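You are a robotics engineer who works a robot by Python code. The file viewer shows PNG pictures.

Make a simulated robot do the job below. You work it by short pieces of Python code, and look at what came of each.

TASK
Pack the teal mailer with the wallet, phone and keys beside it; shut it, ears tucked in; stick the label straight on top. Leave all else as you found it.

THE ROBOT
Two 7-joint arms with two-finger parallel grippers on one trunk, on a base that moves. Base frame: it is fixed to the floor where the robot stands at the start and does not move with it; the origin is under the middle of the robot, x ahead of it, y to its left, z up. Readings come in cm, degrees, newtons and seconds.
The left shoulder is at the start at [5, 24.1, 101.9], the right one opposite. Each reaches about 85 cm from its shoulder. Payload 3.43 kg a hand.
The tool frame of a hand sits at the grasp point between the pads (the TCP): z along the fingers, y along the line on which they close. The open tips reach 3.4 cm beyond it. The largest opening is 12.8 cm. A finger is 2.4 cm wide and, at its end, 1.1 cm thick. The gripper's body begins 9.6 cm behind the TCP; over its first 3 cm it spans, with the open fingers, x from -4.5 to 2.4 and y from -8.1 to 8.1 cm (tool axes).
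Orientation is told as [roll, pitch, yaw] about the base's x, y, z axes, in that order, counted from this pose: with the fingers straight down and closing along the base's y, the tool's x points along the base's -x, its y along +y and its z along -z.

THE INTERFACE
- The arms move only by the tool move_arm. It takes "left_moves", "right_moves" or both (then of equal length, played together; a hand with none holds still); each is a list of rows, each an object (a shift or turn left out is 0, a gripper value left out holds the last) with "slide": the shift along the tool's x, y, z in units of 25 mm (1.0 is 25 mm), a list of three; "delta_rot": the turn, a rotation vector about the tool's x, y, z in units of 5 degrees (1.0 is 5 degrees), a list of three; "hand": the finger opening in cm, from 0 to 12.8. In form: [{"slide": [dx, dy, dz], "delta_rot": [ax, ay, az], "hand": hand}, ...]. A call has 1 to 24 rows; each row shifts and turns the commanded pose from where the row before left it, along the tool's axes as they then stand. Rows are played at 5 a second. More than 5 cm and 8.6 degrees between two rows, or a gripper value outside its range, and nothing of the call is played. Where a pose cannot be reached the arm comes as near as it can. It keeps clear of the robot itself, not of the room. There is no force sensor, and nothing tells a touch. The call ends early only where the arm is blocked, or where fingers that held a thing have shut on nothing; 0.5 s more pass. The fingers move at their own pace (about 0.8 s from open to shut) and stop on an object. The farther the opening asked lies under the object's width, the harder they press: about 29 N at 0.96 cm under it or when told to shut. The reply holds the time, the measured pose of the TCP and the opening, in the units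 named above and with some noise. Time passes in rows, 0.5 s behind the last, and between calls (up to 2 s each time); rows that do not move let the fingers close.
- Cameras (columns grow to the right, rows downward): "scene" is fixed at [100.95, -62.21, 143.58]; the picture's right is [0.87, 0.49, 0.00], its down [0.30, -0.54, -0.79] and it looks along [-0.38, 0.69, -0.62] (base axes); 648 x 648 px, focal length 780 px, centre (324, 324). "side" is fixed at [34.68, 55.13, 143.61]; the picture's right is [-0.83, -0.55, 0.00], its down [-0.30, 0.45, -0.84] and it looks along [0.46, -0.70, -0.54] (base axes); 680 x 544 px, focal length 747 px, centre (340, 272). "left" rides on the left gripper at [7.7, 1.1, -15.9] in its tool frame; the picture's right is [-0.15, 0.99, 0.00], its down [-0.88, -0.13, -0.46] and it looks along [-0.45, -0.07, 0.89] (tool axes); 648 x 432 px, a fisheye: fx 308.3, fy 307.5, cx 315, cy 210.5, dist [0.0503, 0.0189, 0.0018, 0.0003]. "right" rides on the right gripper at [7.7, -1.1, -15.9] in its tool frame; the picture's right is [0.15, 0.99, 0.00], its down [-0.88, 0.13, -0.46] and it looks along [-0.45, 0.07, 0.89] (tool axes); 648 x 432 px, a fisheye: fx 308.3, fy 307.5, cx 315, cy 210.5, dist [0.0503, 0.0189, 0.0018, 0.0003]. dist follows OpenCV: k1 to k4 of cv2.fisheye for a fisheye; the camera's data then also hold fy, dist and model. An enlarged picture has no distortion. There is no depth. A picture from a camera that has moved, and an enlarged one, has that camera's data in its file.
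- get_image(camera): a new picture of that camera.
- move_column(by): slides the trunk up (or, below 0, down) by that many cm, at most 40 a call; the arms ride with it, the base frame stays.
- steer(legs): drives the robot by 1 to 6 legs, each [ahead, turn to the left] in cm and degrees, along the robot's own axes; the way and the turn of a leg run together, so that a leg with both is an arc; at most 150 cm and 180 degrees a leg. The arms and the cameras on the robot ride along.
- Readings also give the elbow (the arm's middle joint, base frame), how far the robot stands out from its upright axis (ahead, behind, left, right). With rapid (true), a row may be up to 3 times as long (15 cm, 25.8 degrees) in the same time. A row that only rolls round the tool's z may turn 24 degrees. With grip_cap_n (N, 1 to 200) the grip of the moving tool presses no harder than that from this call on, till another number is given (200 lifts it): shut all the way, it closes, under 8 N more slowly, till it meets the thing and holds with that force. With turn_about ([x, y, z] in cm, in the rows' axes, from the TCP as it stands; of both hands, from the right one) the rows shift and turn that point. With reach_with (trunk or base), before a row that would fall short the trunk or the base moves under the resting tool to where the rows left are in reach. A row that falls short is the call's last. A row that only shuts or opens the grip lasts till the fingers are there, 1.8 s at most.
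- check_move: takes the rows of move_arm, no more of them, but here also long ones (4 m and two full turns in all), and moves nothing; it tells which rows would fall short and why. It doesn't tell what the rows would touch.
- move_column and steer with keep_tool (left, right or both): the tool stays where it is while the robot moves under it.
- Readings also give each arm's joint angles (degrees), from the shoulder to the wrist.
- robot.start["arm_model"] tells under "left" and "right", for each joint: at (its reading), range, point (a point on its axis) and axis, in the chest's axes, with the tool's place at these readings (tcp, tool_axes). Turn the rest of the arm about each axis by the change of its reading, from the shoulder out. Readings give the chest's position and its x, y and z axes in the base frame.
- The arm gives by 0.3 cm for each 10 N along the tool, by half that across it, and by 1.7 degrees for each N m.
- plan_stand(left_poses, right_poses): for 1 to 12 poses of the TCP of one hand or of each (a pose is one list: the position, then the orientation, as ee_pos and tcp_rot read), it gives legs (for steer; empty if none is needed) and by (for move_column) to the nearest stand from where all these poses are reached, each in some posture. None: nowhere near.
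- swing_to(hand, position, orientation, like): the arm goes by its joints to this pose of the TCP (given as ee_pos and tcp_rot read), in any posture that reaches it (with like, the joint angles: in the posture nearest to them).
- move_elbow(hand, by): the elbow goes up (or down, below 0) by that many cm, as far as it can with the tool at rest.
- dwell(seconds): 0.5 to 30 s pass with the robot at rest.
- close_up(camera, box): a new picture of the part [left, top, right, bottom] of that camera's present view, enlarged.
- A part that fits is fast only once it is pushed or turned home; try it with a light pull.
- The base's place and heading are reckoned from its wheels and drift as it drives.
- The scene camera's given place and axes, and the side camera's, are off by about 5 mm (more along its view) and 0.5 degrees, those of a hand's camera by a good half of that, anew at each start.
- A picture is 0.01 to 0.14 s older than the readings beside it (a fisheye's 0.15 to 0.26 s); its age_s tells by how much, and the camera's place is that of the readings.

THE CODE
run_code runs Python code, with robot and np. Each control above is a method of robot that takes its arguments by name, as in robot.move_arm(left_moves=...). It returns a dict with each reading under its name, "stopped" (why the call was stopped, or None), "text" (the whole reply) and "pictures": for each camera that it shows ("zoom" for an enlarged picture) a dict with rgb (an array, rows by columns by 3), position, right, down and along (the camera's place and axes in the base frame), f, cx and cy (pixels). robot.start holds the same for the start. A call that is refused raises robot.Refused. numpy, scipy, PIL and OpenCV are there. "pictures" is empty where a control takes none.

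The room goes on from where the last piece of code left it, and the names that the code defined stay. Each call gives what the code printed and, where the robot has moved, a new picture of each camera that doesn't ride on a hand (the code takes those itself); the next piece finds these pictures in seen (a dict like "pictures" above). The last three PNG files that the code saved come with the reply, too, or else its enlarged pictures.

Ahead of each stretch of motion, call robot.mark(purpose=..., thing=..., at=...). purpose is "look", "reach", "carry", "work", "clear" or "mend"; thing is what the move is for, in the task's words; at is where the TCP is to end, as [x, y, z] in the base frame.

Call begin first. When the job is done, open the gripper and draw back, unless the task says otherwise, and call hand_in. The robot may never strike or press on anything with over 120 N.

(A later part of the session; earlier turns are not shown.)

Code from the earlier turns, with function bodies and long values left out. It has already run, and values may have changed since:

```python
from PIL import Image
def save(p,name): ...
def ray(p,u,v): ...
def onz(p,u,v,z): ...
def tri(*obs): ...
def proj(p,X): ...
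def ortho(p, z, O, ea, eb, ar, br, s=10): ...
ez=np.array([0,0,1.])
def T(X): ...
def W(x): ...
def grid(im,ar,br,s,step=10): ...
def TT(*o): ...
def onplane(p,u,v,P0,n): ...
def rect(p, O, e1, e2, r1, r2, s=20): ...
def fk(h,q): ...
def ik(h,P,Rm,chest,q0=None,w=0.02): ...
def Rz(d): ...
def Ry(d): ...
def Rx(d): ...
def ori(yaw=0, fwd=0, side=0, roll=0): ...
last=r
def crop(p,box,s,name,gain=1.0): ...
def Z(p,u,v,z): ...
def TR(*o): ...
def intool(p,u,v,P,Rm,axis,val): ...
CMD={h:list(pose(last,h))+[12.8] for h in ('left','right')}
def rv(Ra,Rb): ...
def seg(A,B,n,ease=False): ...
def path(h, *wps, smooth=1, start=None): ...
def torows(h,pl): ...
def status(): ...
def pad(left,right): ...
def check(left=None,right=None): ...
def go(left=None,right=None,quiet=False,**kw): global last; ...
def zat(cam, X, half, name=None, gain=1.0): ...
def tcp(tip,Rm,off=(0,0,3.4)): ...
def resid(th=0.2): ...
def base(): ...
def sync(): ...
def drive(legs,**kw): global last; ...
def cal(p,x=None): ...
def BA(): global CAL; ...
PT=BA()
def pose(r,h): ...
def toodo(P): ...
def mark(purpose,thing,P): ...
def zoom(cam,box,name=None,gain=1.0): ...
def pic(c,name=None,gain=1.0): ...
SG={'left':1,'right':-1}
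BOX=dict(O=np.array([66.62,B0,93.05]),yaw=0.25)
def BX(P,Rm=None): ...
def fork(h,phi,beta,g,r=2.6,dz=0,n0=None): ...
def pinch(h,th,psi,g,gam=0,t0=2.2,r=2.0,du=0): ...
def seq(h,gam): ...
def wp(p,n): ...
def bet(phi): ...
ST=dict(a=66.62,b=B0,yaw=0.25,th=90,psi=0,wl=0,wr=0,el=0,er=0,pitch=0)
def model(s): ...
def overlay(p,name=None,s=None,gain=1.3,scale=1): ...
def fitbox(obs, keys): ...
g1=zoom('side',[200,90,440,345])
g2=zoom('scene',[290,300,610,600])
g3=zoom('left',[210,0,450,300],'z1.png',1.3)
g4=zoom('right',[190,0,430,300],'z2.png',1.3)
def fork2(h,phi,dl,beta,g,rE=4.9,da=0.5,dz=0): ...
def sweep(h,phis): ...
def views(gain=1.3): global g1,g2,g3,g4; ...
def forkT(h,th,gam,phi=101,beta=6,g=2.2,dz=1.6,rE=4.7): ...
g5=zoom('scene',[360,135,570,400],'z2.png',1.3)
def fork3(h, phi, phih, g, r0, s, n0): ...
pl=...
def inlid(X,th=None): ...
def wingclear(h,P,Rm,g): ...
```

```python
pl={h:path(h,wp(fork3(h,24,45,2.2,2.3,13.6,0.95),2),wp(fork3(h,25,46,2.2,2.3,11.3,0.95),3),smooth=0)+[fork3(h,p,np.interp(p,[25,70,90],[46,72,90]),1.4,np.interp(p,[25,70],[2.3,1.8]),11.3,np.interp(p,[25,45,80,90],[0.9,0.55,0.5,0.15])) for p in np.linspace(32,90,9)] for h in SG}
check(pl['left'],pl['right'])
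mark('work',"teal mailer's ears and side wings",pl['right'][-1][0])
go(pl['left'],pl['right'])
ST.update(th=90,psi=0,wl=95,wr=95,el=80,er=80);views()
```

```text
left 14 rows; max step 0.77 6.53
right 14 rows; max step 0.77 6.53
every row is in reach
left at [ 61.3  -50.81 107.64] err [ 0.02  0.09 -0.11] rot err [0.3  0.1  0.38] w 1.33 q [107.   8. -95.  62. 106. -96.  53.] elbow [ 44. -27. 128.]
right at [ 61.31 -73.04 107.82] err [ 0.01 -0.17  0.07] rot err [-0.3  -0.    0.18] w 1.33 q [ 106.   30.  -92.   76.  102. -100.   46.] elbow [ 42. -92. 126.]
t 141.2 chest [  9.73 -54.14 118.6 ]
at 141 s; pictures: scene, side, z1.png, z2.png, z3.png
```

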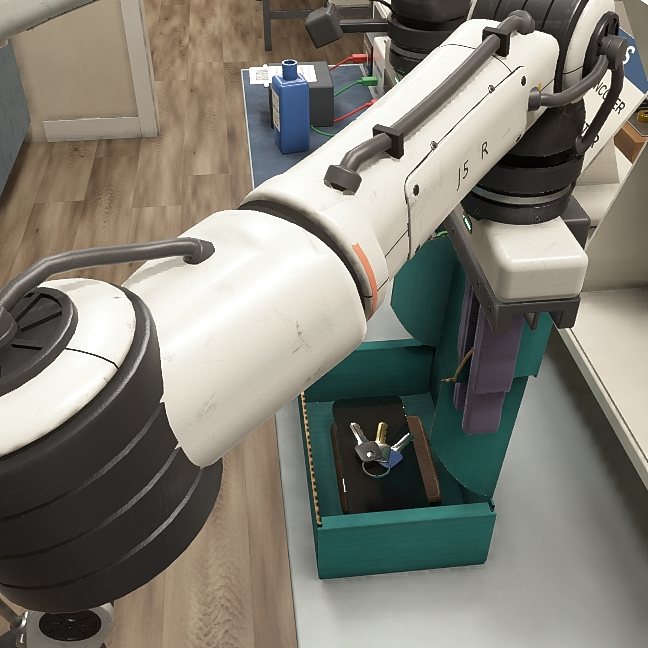

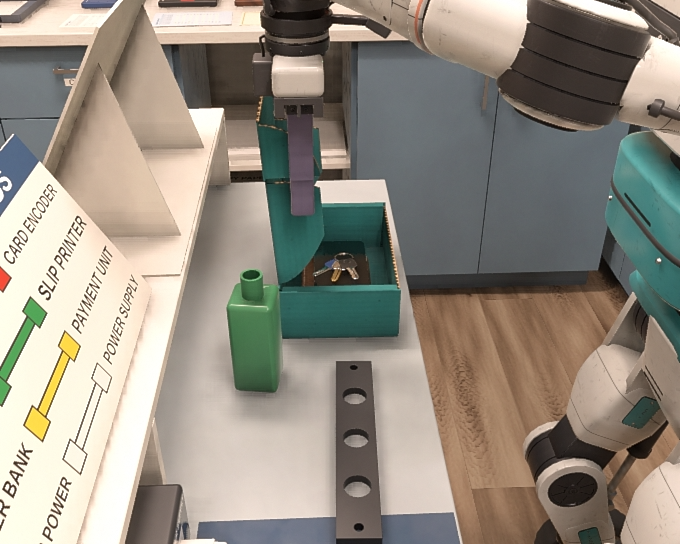

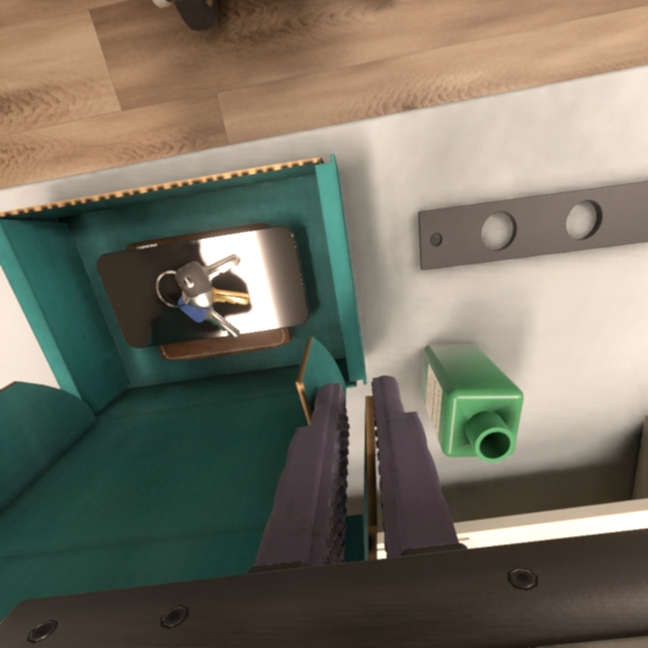

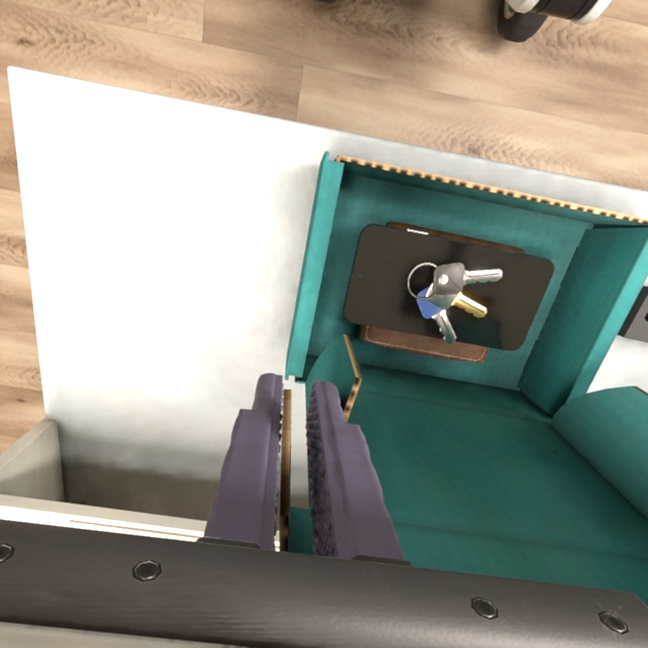

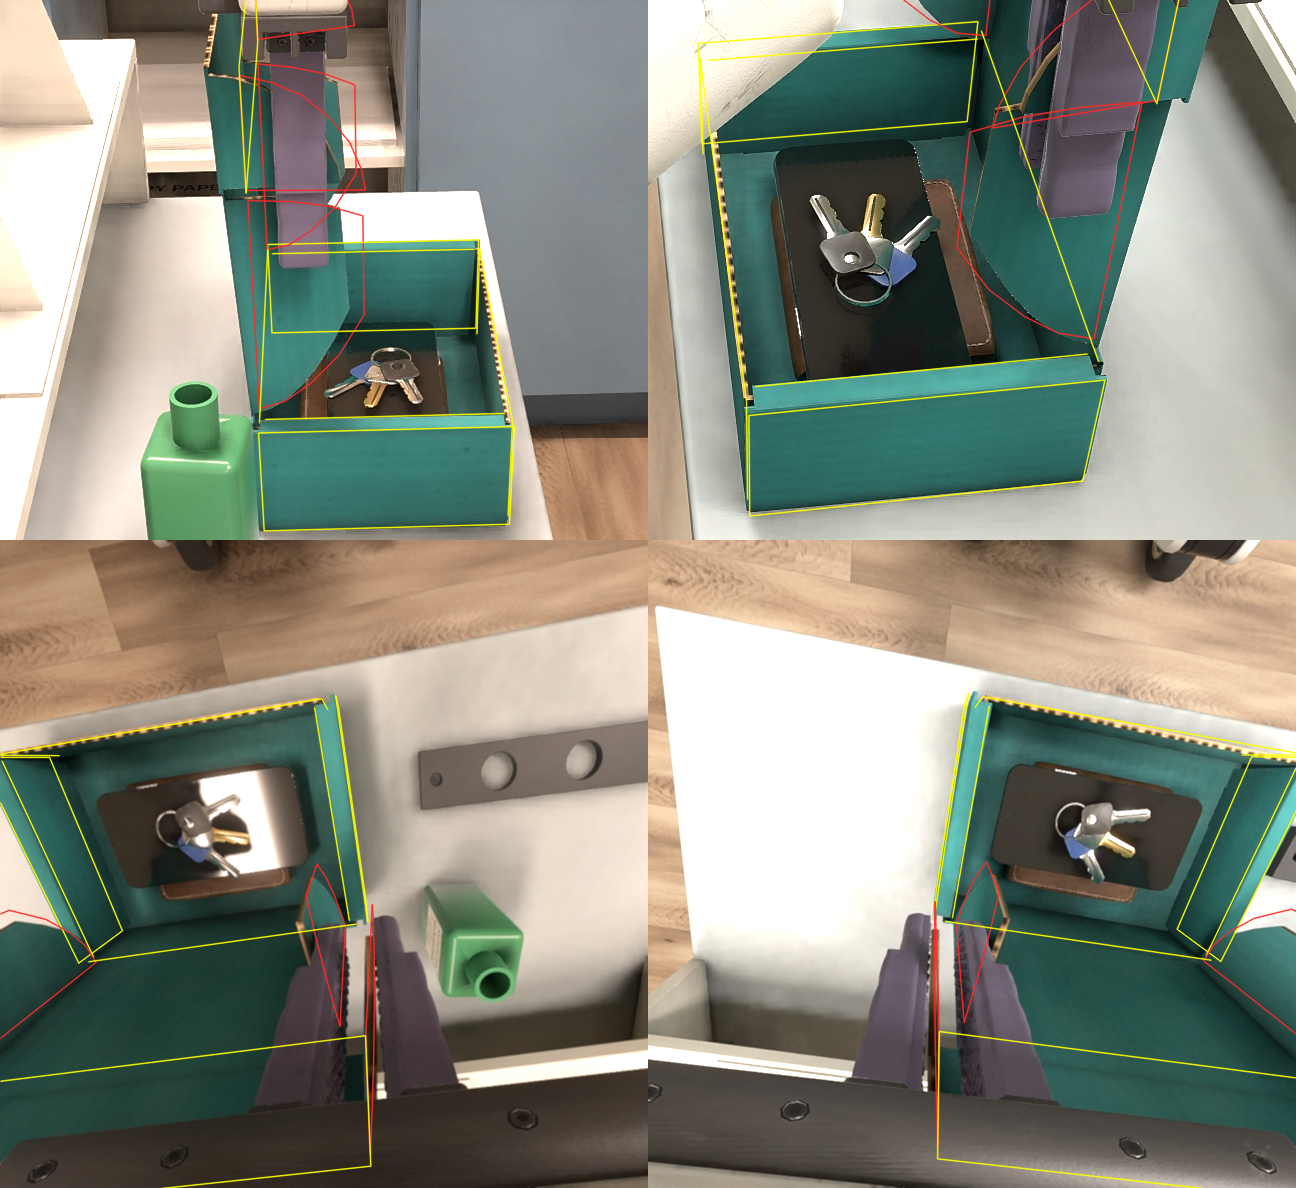

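```python
pl={h:[fork3(h,90,90,0,1.6,11.3,-0.08)]*4 for h in SG}
go(pl['left'],pl['right'],grip_cap_n=16)
ST.update(th=95,psi=0,wl=95,wr=95,el=90,er=90,a=64.4);views();save(g1,'z1.png');save(g2,'z2.png');Image.open('z3.png').copy().save('z3.png')
```

```text
left at [ 61.59 -51.06 107.7 ] err [ 0.1   0.07 -0.05] rot err [0.1  0.   0.08] w 0.24 q [107.   8. -95.  61. 106. -96.  53.] elbow [ 44. -28. 128.]
right at [ 61.45 -72.75 107.84] err [-0.05 -0.11  0.09] rot err [0.   0.   0.18] w 0.24 q [ 106.   30.  -91.   75.  102. -100.   46.] elbow [ 42. -92. 126.]
t 142.6 chest [  9.72 -54.15 118.6 ]
at 143 s; pictures: scene, side, z1.png, z2.png, z3.png
```

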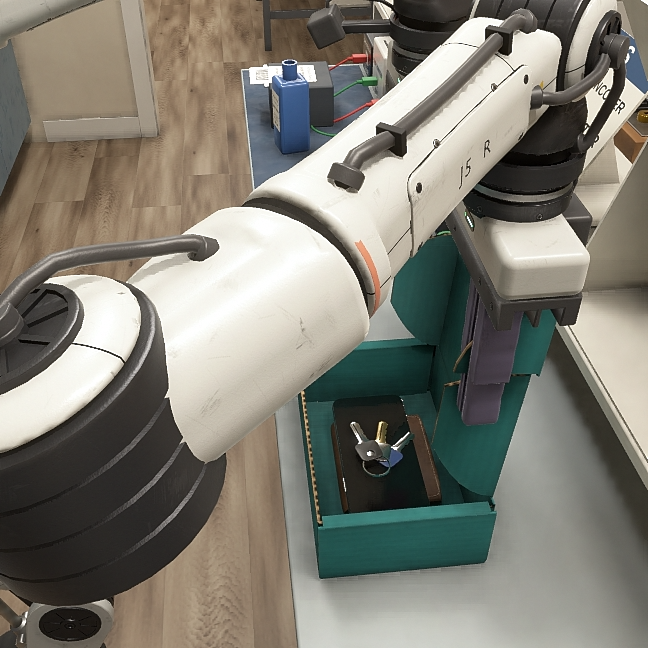

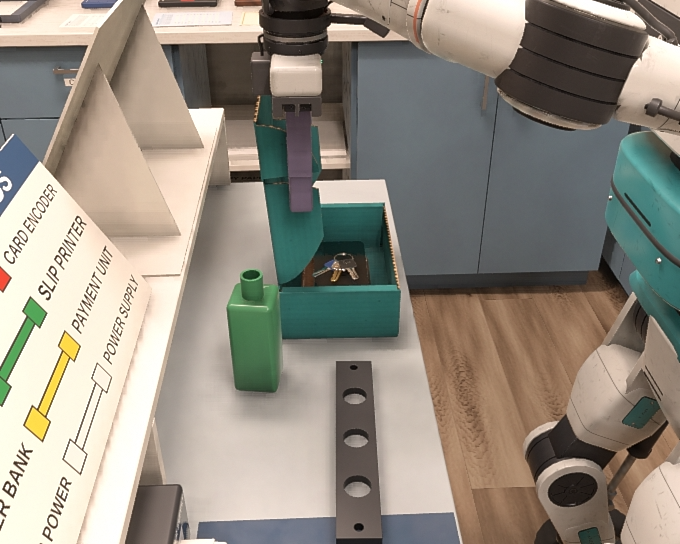

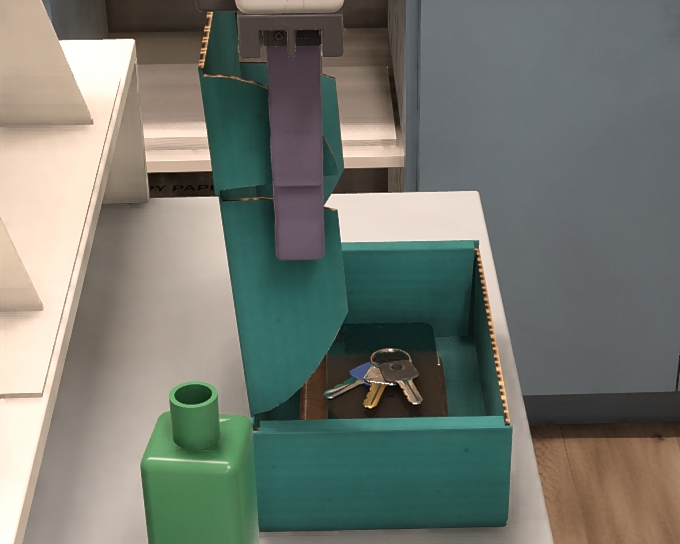

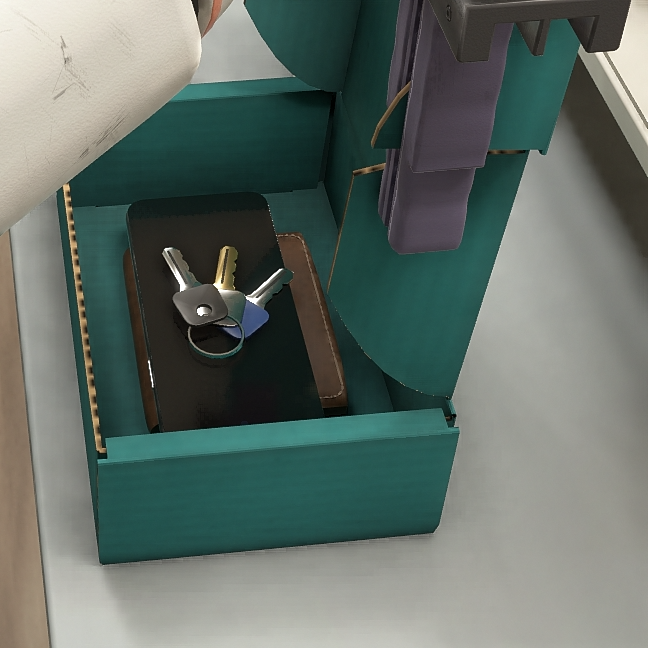

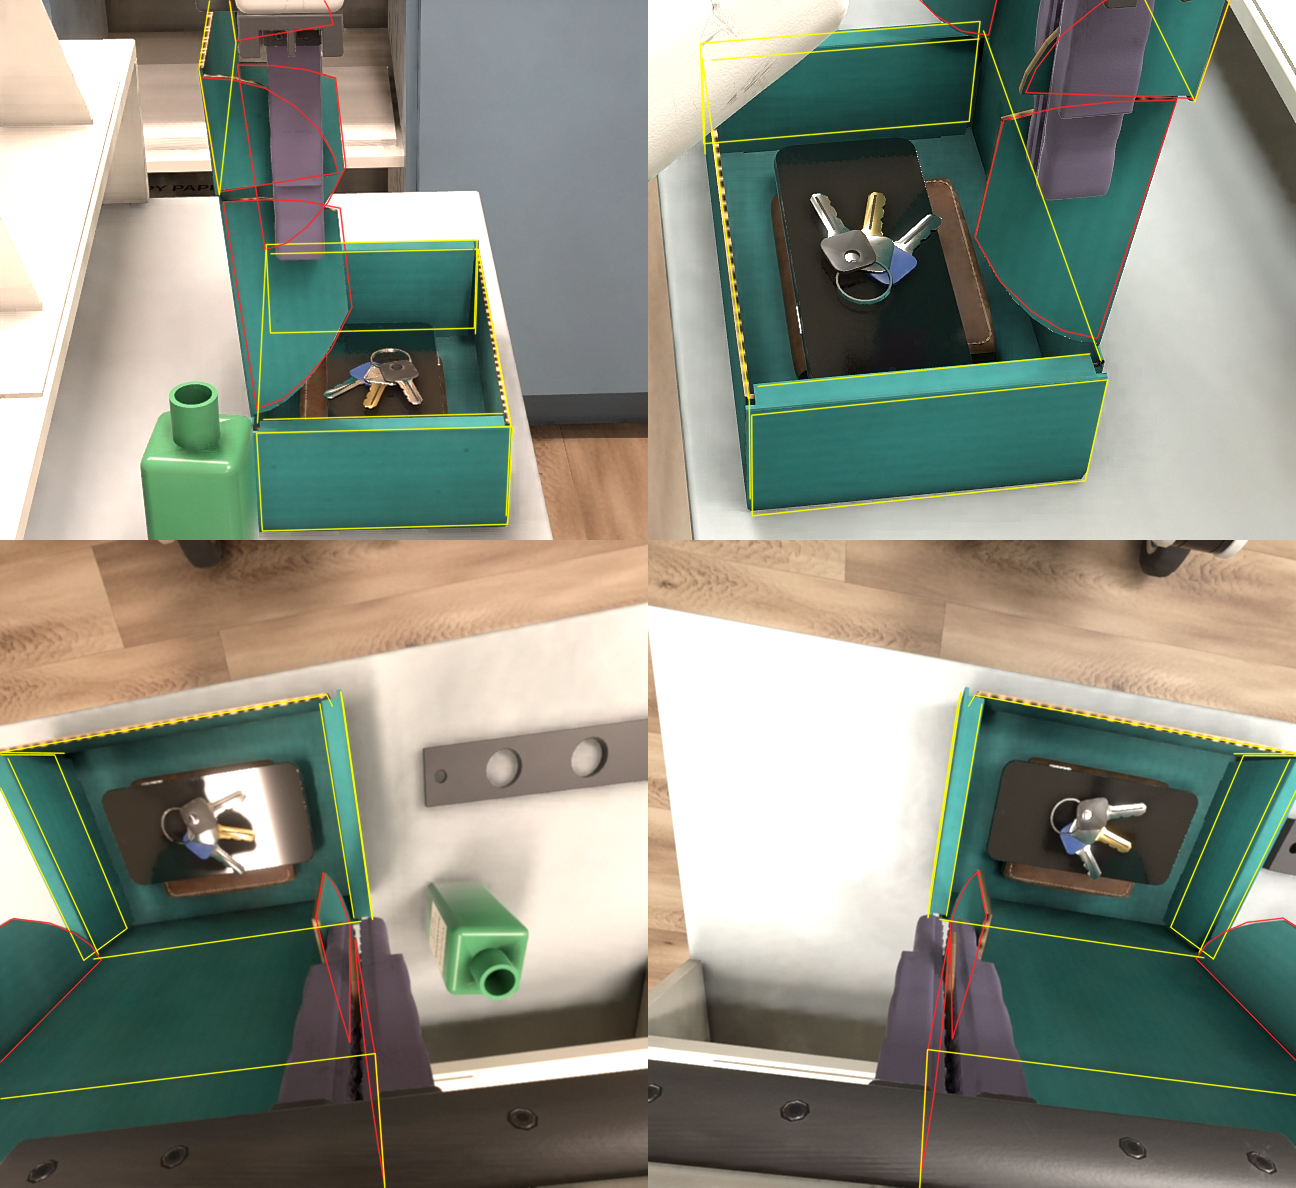

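```python
BOX.update(O=np.array([64.4,ST['b'],93.05]),yaw=ST['yaw'])
def about(p,C,deg):
    Rb=Rz(BOX['yaw']);Q=Rb@Ry(-deg)@Rb.T;return [np.array(C)+Q@(p[0]-np.array(C)),Q@p[1],p[2]]
pl={h:[about(CMD[h],BOX['O'],d) for d in (2,5,9,13,17,21,25,29,33,37,40)] for h in SG}
check(pl['left'],pl['right'])
mark('work',"teal mailer's lid",pl['right'][-1][0])
go(pl['left'],pl['right'])
ST.update(th=55,wl=93,wr=93);views();save(g1,'z1.png');save(g2,'z2.png');Image.open('z3.png').copy().save('z3.png')
```

```text
left 11 rows; max step 1.05 4.0
right 11 rows; max step 1.05 4.0
every row is in reach
left at [ 52.76 -51.06 102.42] err [ 0.05  0.08 -0.02] rot err [ 0.   -0.4   0.18] w 0.24 q [ 114.   19. -107.  124.   64.  -81.  110.] elbow [ 42. -22. 130.]
right at [ 52.67 -72.79 102.63] err [-0.06 -0.15  0.19] rot err [-0.08 -0.2   0.11] w 0.24 q [103.  52. -99. 138.  56. -83.  89.] elbow [  35. -101.  123.]
t 145.3 chest [  9.7  -54.12 118.59]
at 145 s; pictures: scene, side, z1.png, z2.png, z3.png
```

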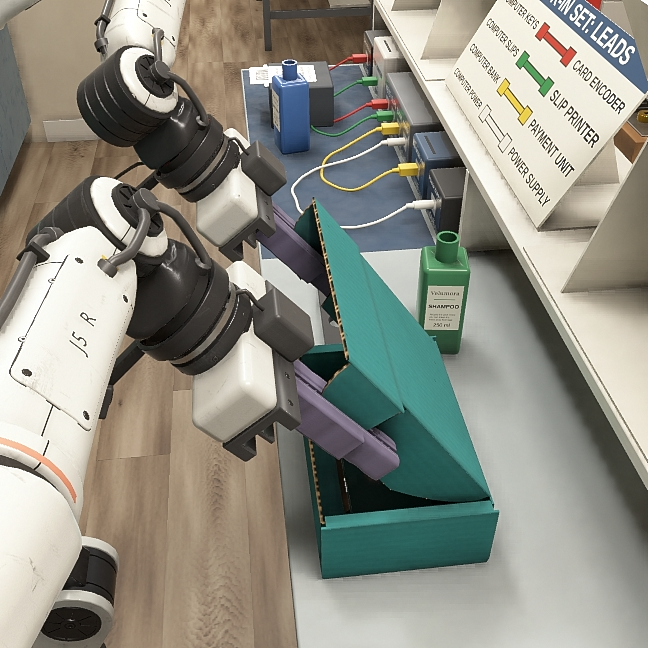

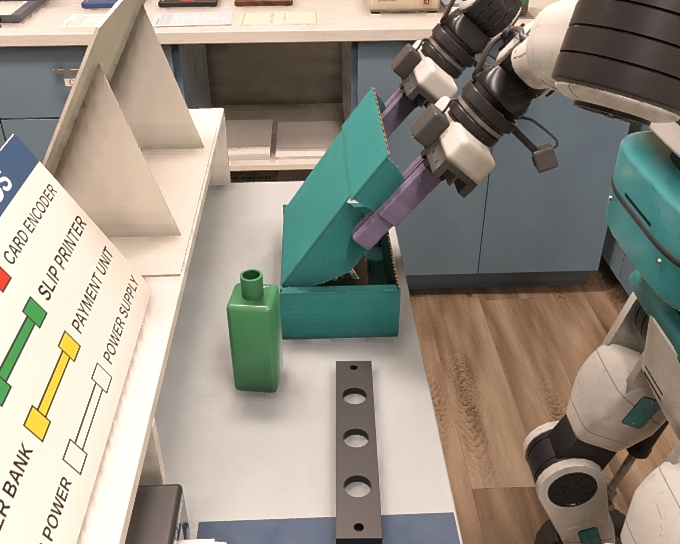

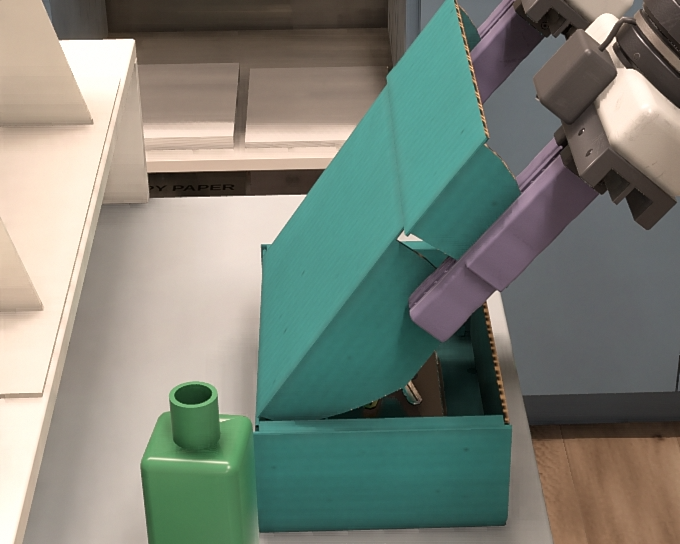

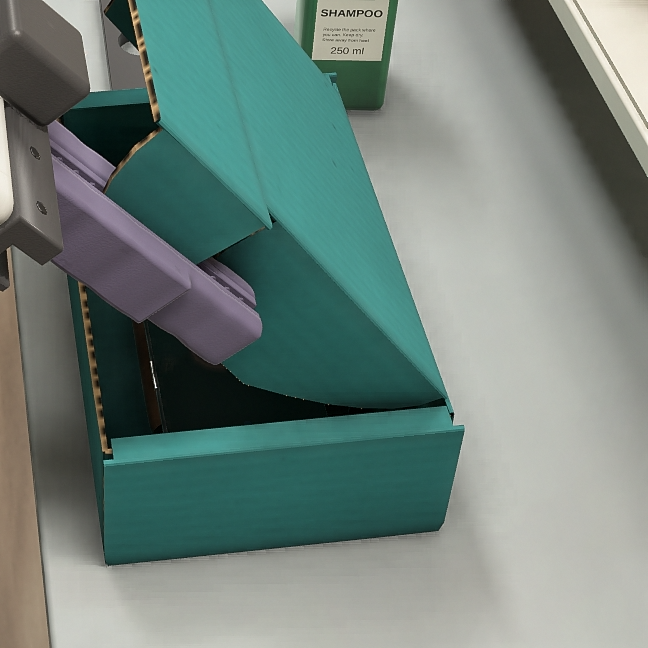

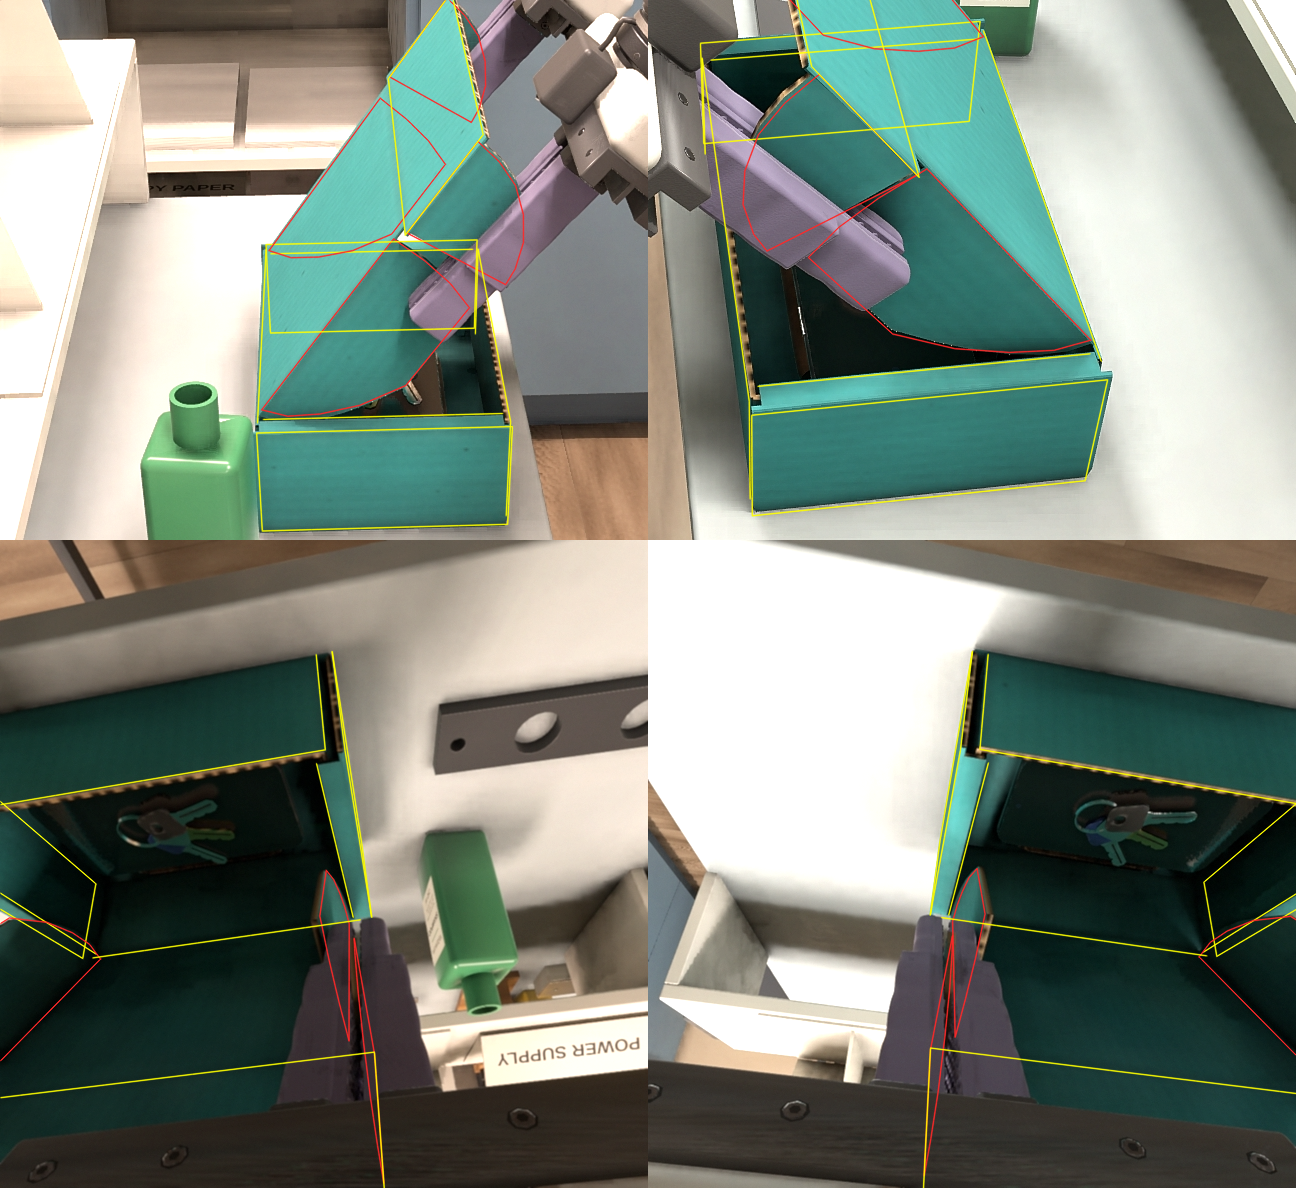

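```python
old={h:list(CMD[h]) for h in SG};hb=Z(g3,458,204,86.76)
mark('work',"teal mailer's lid",CMD['right'][0])
drive([[-15,0]],keep_tool='both');status()
for h in SG: print(h,CMD[h][0]-old[h][0],old[h][1]@rv(old[h][1],CMD[h][1]))
views();print(hb,PT['h5'])
```

```text
stopped: None base [ -5.3 -54.3   0.6] out [63.3, 28.0, 37.4, 49.7]
left at [ 52.71 -51.18 102.46] err [0. 0. 0.] rot err [0. 0. 0.] w 0.24 q [ 108.   16. -109.   93.   65.  -67.   85.] elbow [ 28. -23. 127.]
right at [ 52.68 -72.77 102.62] err [0. 0. 0.] rot err [0. 0. 0.] w 0.26 q [ 100.   42. -100.  105.   59.  -69.   71.] elbow [ 24. -97. 123.]
t 148.8 chest [ -5.53 -54.2  118.64]
left [-0.   -0.04  0.02] [ 0.23 -0.3  -0.03]
right [-0.05 -0.13  0.18] [ 0.   -0.2   0.08]
[ 56.   -43.82  86.76] [ 56.02 -43.7   86.76]
at 149 s; pictures: scene, side, z1.png, z2.png, z3.png
```

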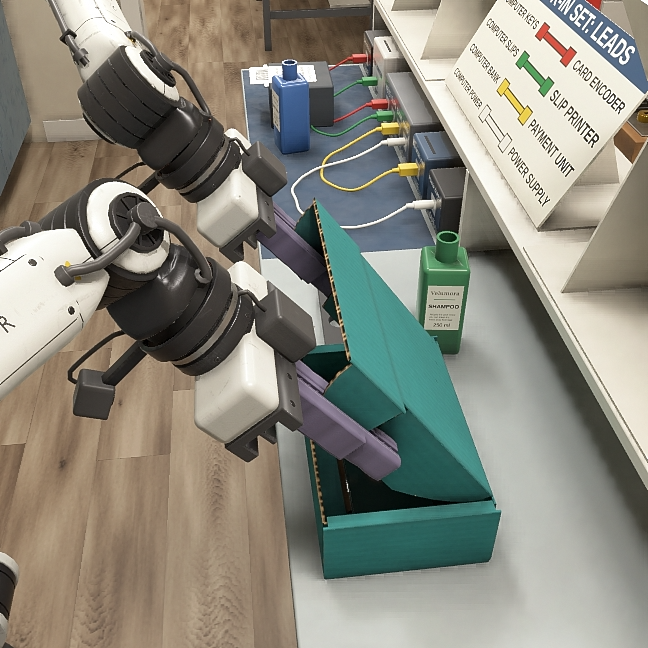

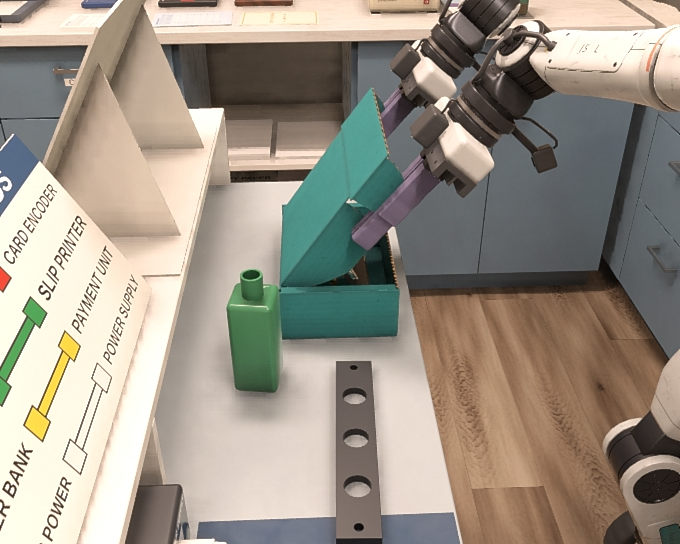

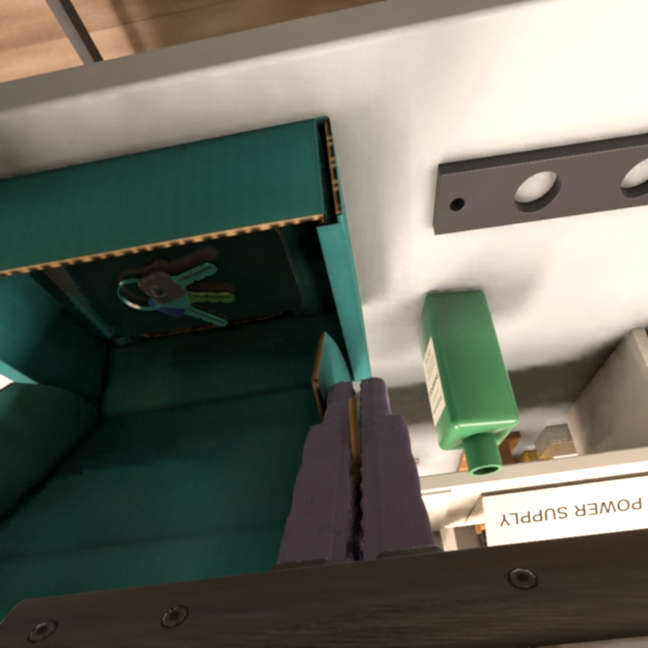

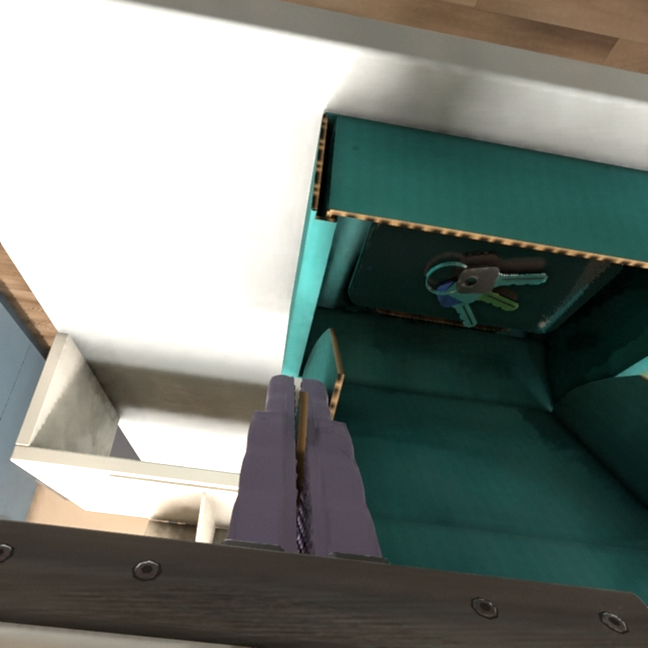

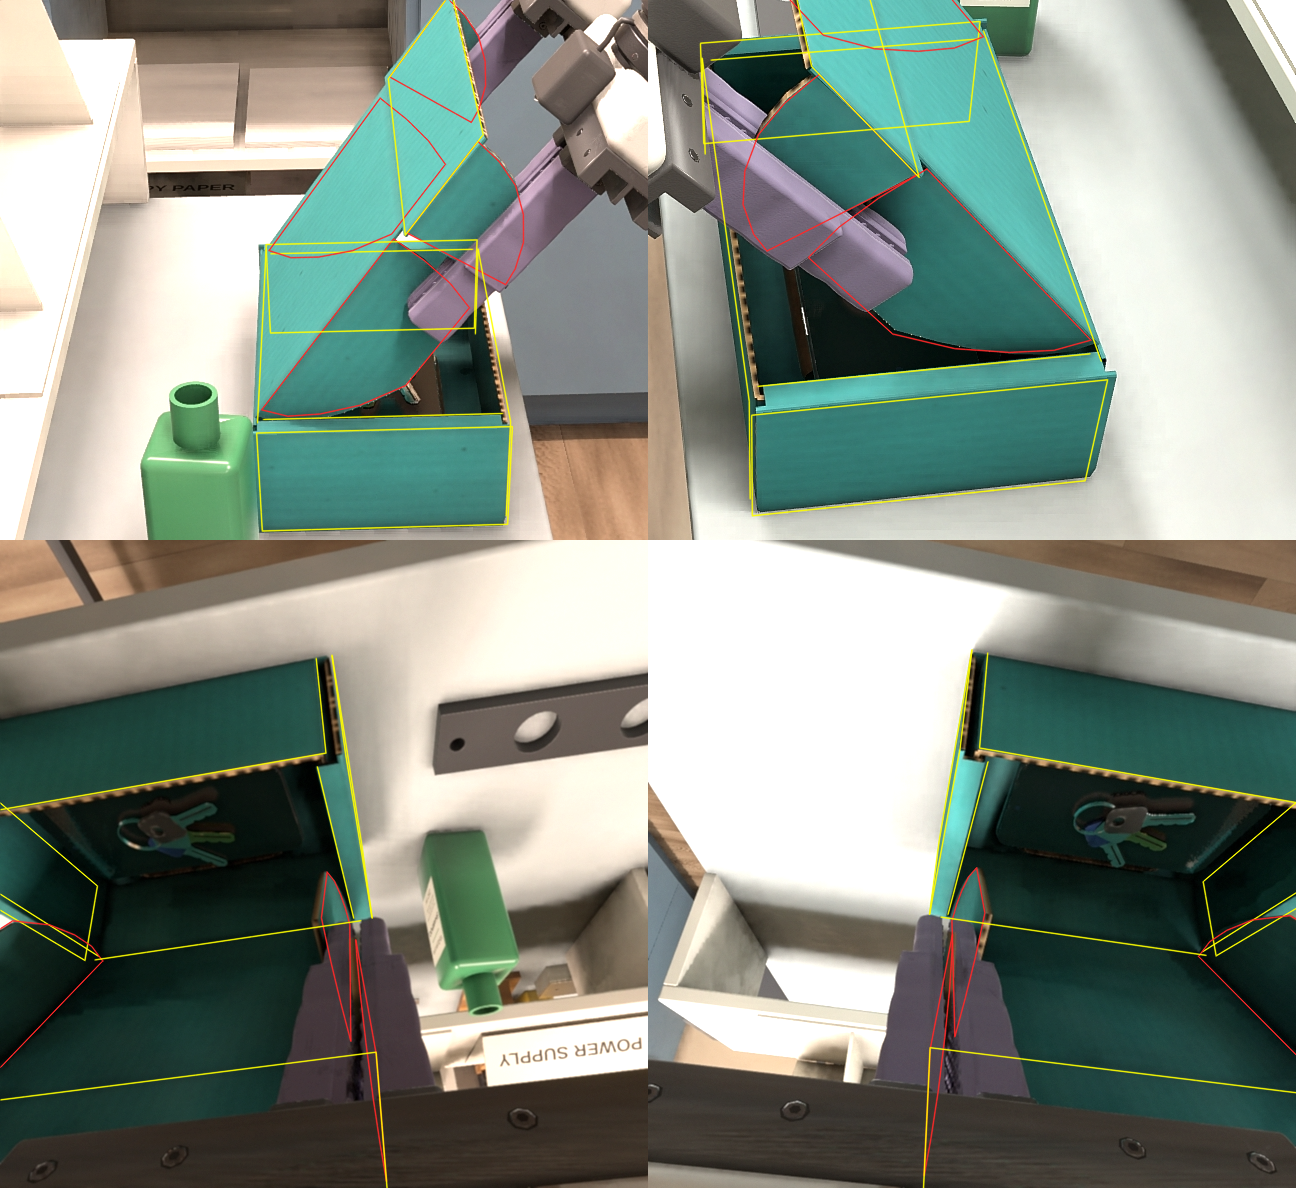

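```python
print(Z(g3,457.5,204.5,86.76))
fitbox([(g3,344,213,'sidel',0),(g3,329,116,'sidel',3),(g3,323,217,'front',1),(g4,311,209,'sider',0),(g4,324,112,'sider',3),(g4,328,213,'front',2)],['a','b','yaw'])
BOX.update(O=np.array([ST['a'],ST['b'],93.05]),yaw=ST['yaw'])
pl={h:[about([CMD[h][0]-np.array([0,0,0.12*(h=='right')]),CMD[h][1],0],BOX['O'],d) for d in (2,5,9,13,17,20,23,25)] for h in SG}
for gam in (5,15):
    s={h:[pl[h][-1]]+[pinch(h,a,b,0,gam,2.8,2.8) for a,b in [(30,0),(15,0),(2,0),(0,12),(0,25),(0,32),(0,38)]] for h in SG}
    print(robot.check_move(left_moves=torows('left',s['left']),right_moves=torows('right',s['right']))['text'])
mark('work',"teal mailer's lid",pl['right'][-1][0])
go(pl['left'],pl['right'])
ST.update(th=30);views();save(g1,'z1.png');save(g2,'z2.png');Image.open('z3.png').copy().save('z3.png')
```

```text
[ 55.9  -43.81  86.76]
{'a': 64.5, 'b': -61.89, 'yaw': 0.26, 'th': 55, 'psi': 0, 'wl': 93, 'wr': 93, 'el': 90, 'er': 90, 'pitch': 0} res [0.08 0.09 0.16 0.11 0.15 0.16]
every row is in reach
every row is in reach
left at [ 49.83 -50.94  96.48] err [-0.01  0.25 -0.14] rot err [ 0.02 -0.3   0.31] w 0.24 q [  98.   13. -122.  108.   21.  -80.  120.] elbow [ 30. -24. 122.]
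right at [ 49.84 -72.79  96.65] err [ 0.04 -0.02  0.05] rot err [ 0.02 -0.3   0.47] w 0.26 q [  84.   46. -109.  121.    5.  -72.  101.] elbow [ 23. -99. 116.]
t 150.7 chest [ -5.47 -54.25 118.68]
at 151 s; pictures: scene, side, z1.png, z2.png, z3.png
```

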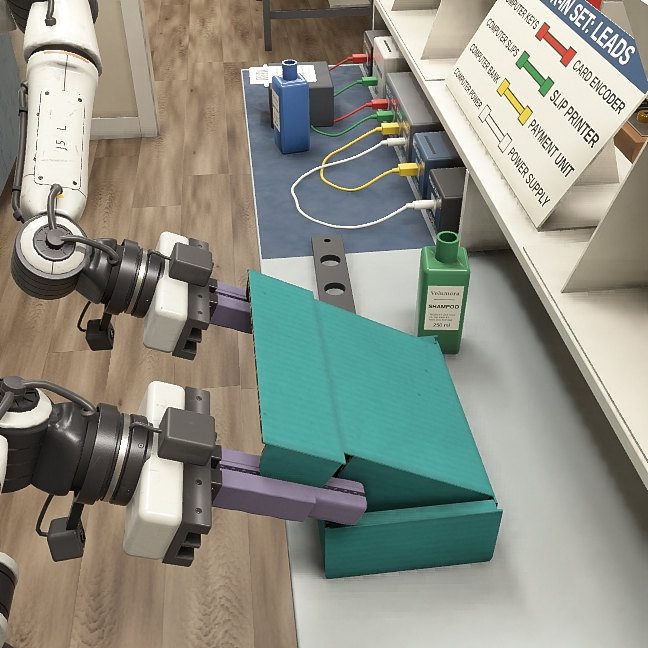

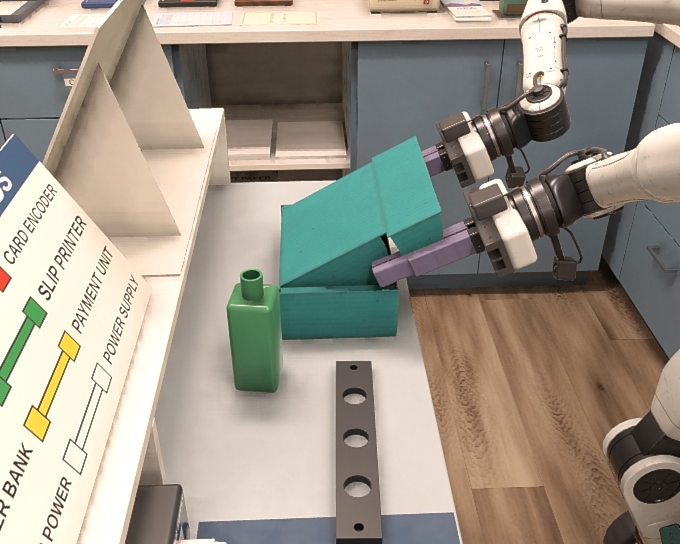

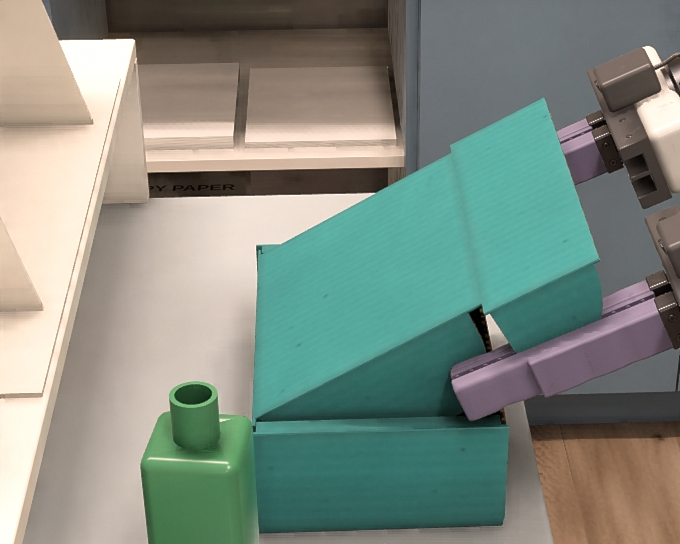

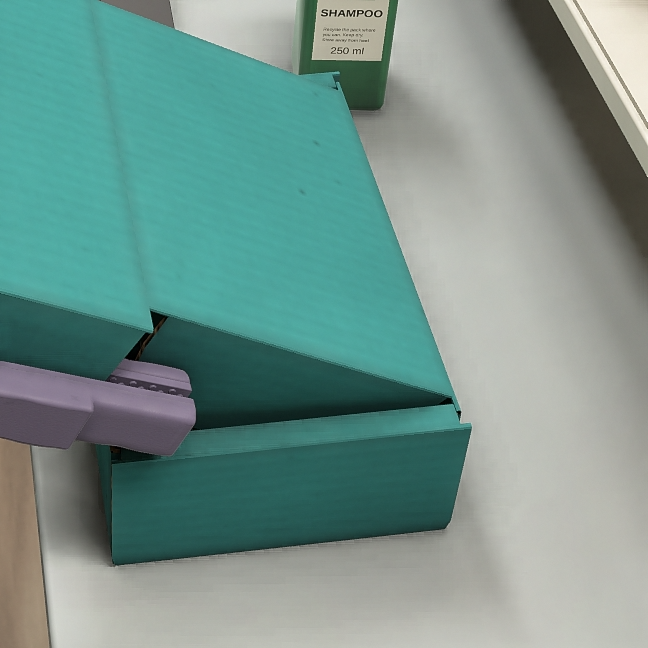

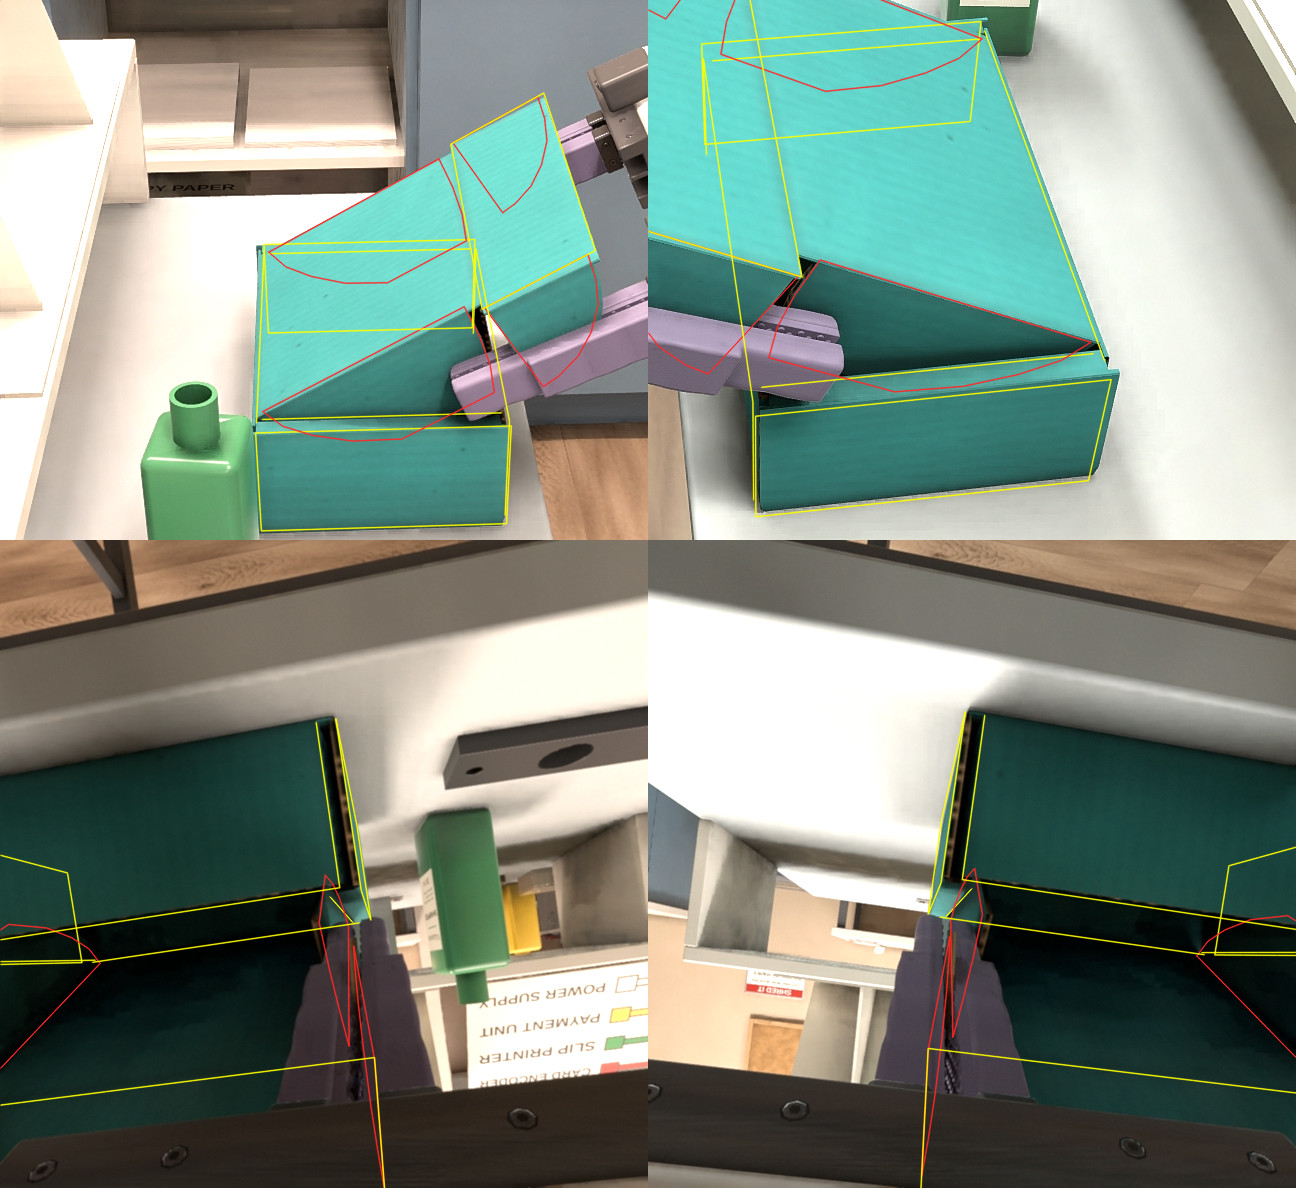

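```python
ST['a']=64.58;BOX['O'][0]=64.58
GAM,T0,RP=8,2.6,2.6
def slideback(h):
    sg=SG[h];p=pinch(h,30,0,1.6,GAM,T0,RP,du=0.45);q=pinch(h,30,0,0,GAM,T0,RP)
    e=pose(last,h)[0]-CMD[h][0];e[0]=0;p[0]=p[0]-0.5*e;q[0]=q[0]-0.5*e
    return path(h,(None,None,1.6,1),(CMD[h][0]+[0,sg*0.45,0],None,None,2),wp(p,6),(q[0],q[1],None,1),(None,None,0,3),smooth=0)
r_=slideback('right');check(right=r_)
mark('work',"teal mailer's right ear",r_[-1][0]);go(right=r_)
views();save(g2,'z1.png');save(g4,'z2.png');Image.open('z3.png').copy().save('z3.png')
```

```text
right 13 rows; max step 1.04 2.2
every row is in reach
left at [ 49.73 -51.15  96.53] err [-0.11  0.04 -0.09] rot err [-0.06 -0.1  -0.27] w 0.24 q [  99.   13. -122.  109.   21.  -80.  120.] elbow [ 30. -24. 122.]
right at [ 45.87 -72.79 101.32] err [ 0.03  0.   -0.1 ] rot err [ 0.   -0.2  -0.05] w 0.22 q [  97.   49. -103.  128.   36.  -75.   90.] elbow [  22. -100.  121.]
t 154.6 chest [ -5.35 -54.41 118.51]
at 155 s; pictures: scene, side, z1.png, z2.png, z3.png
```

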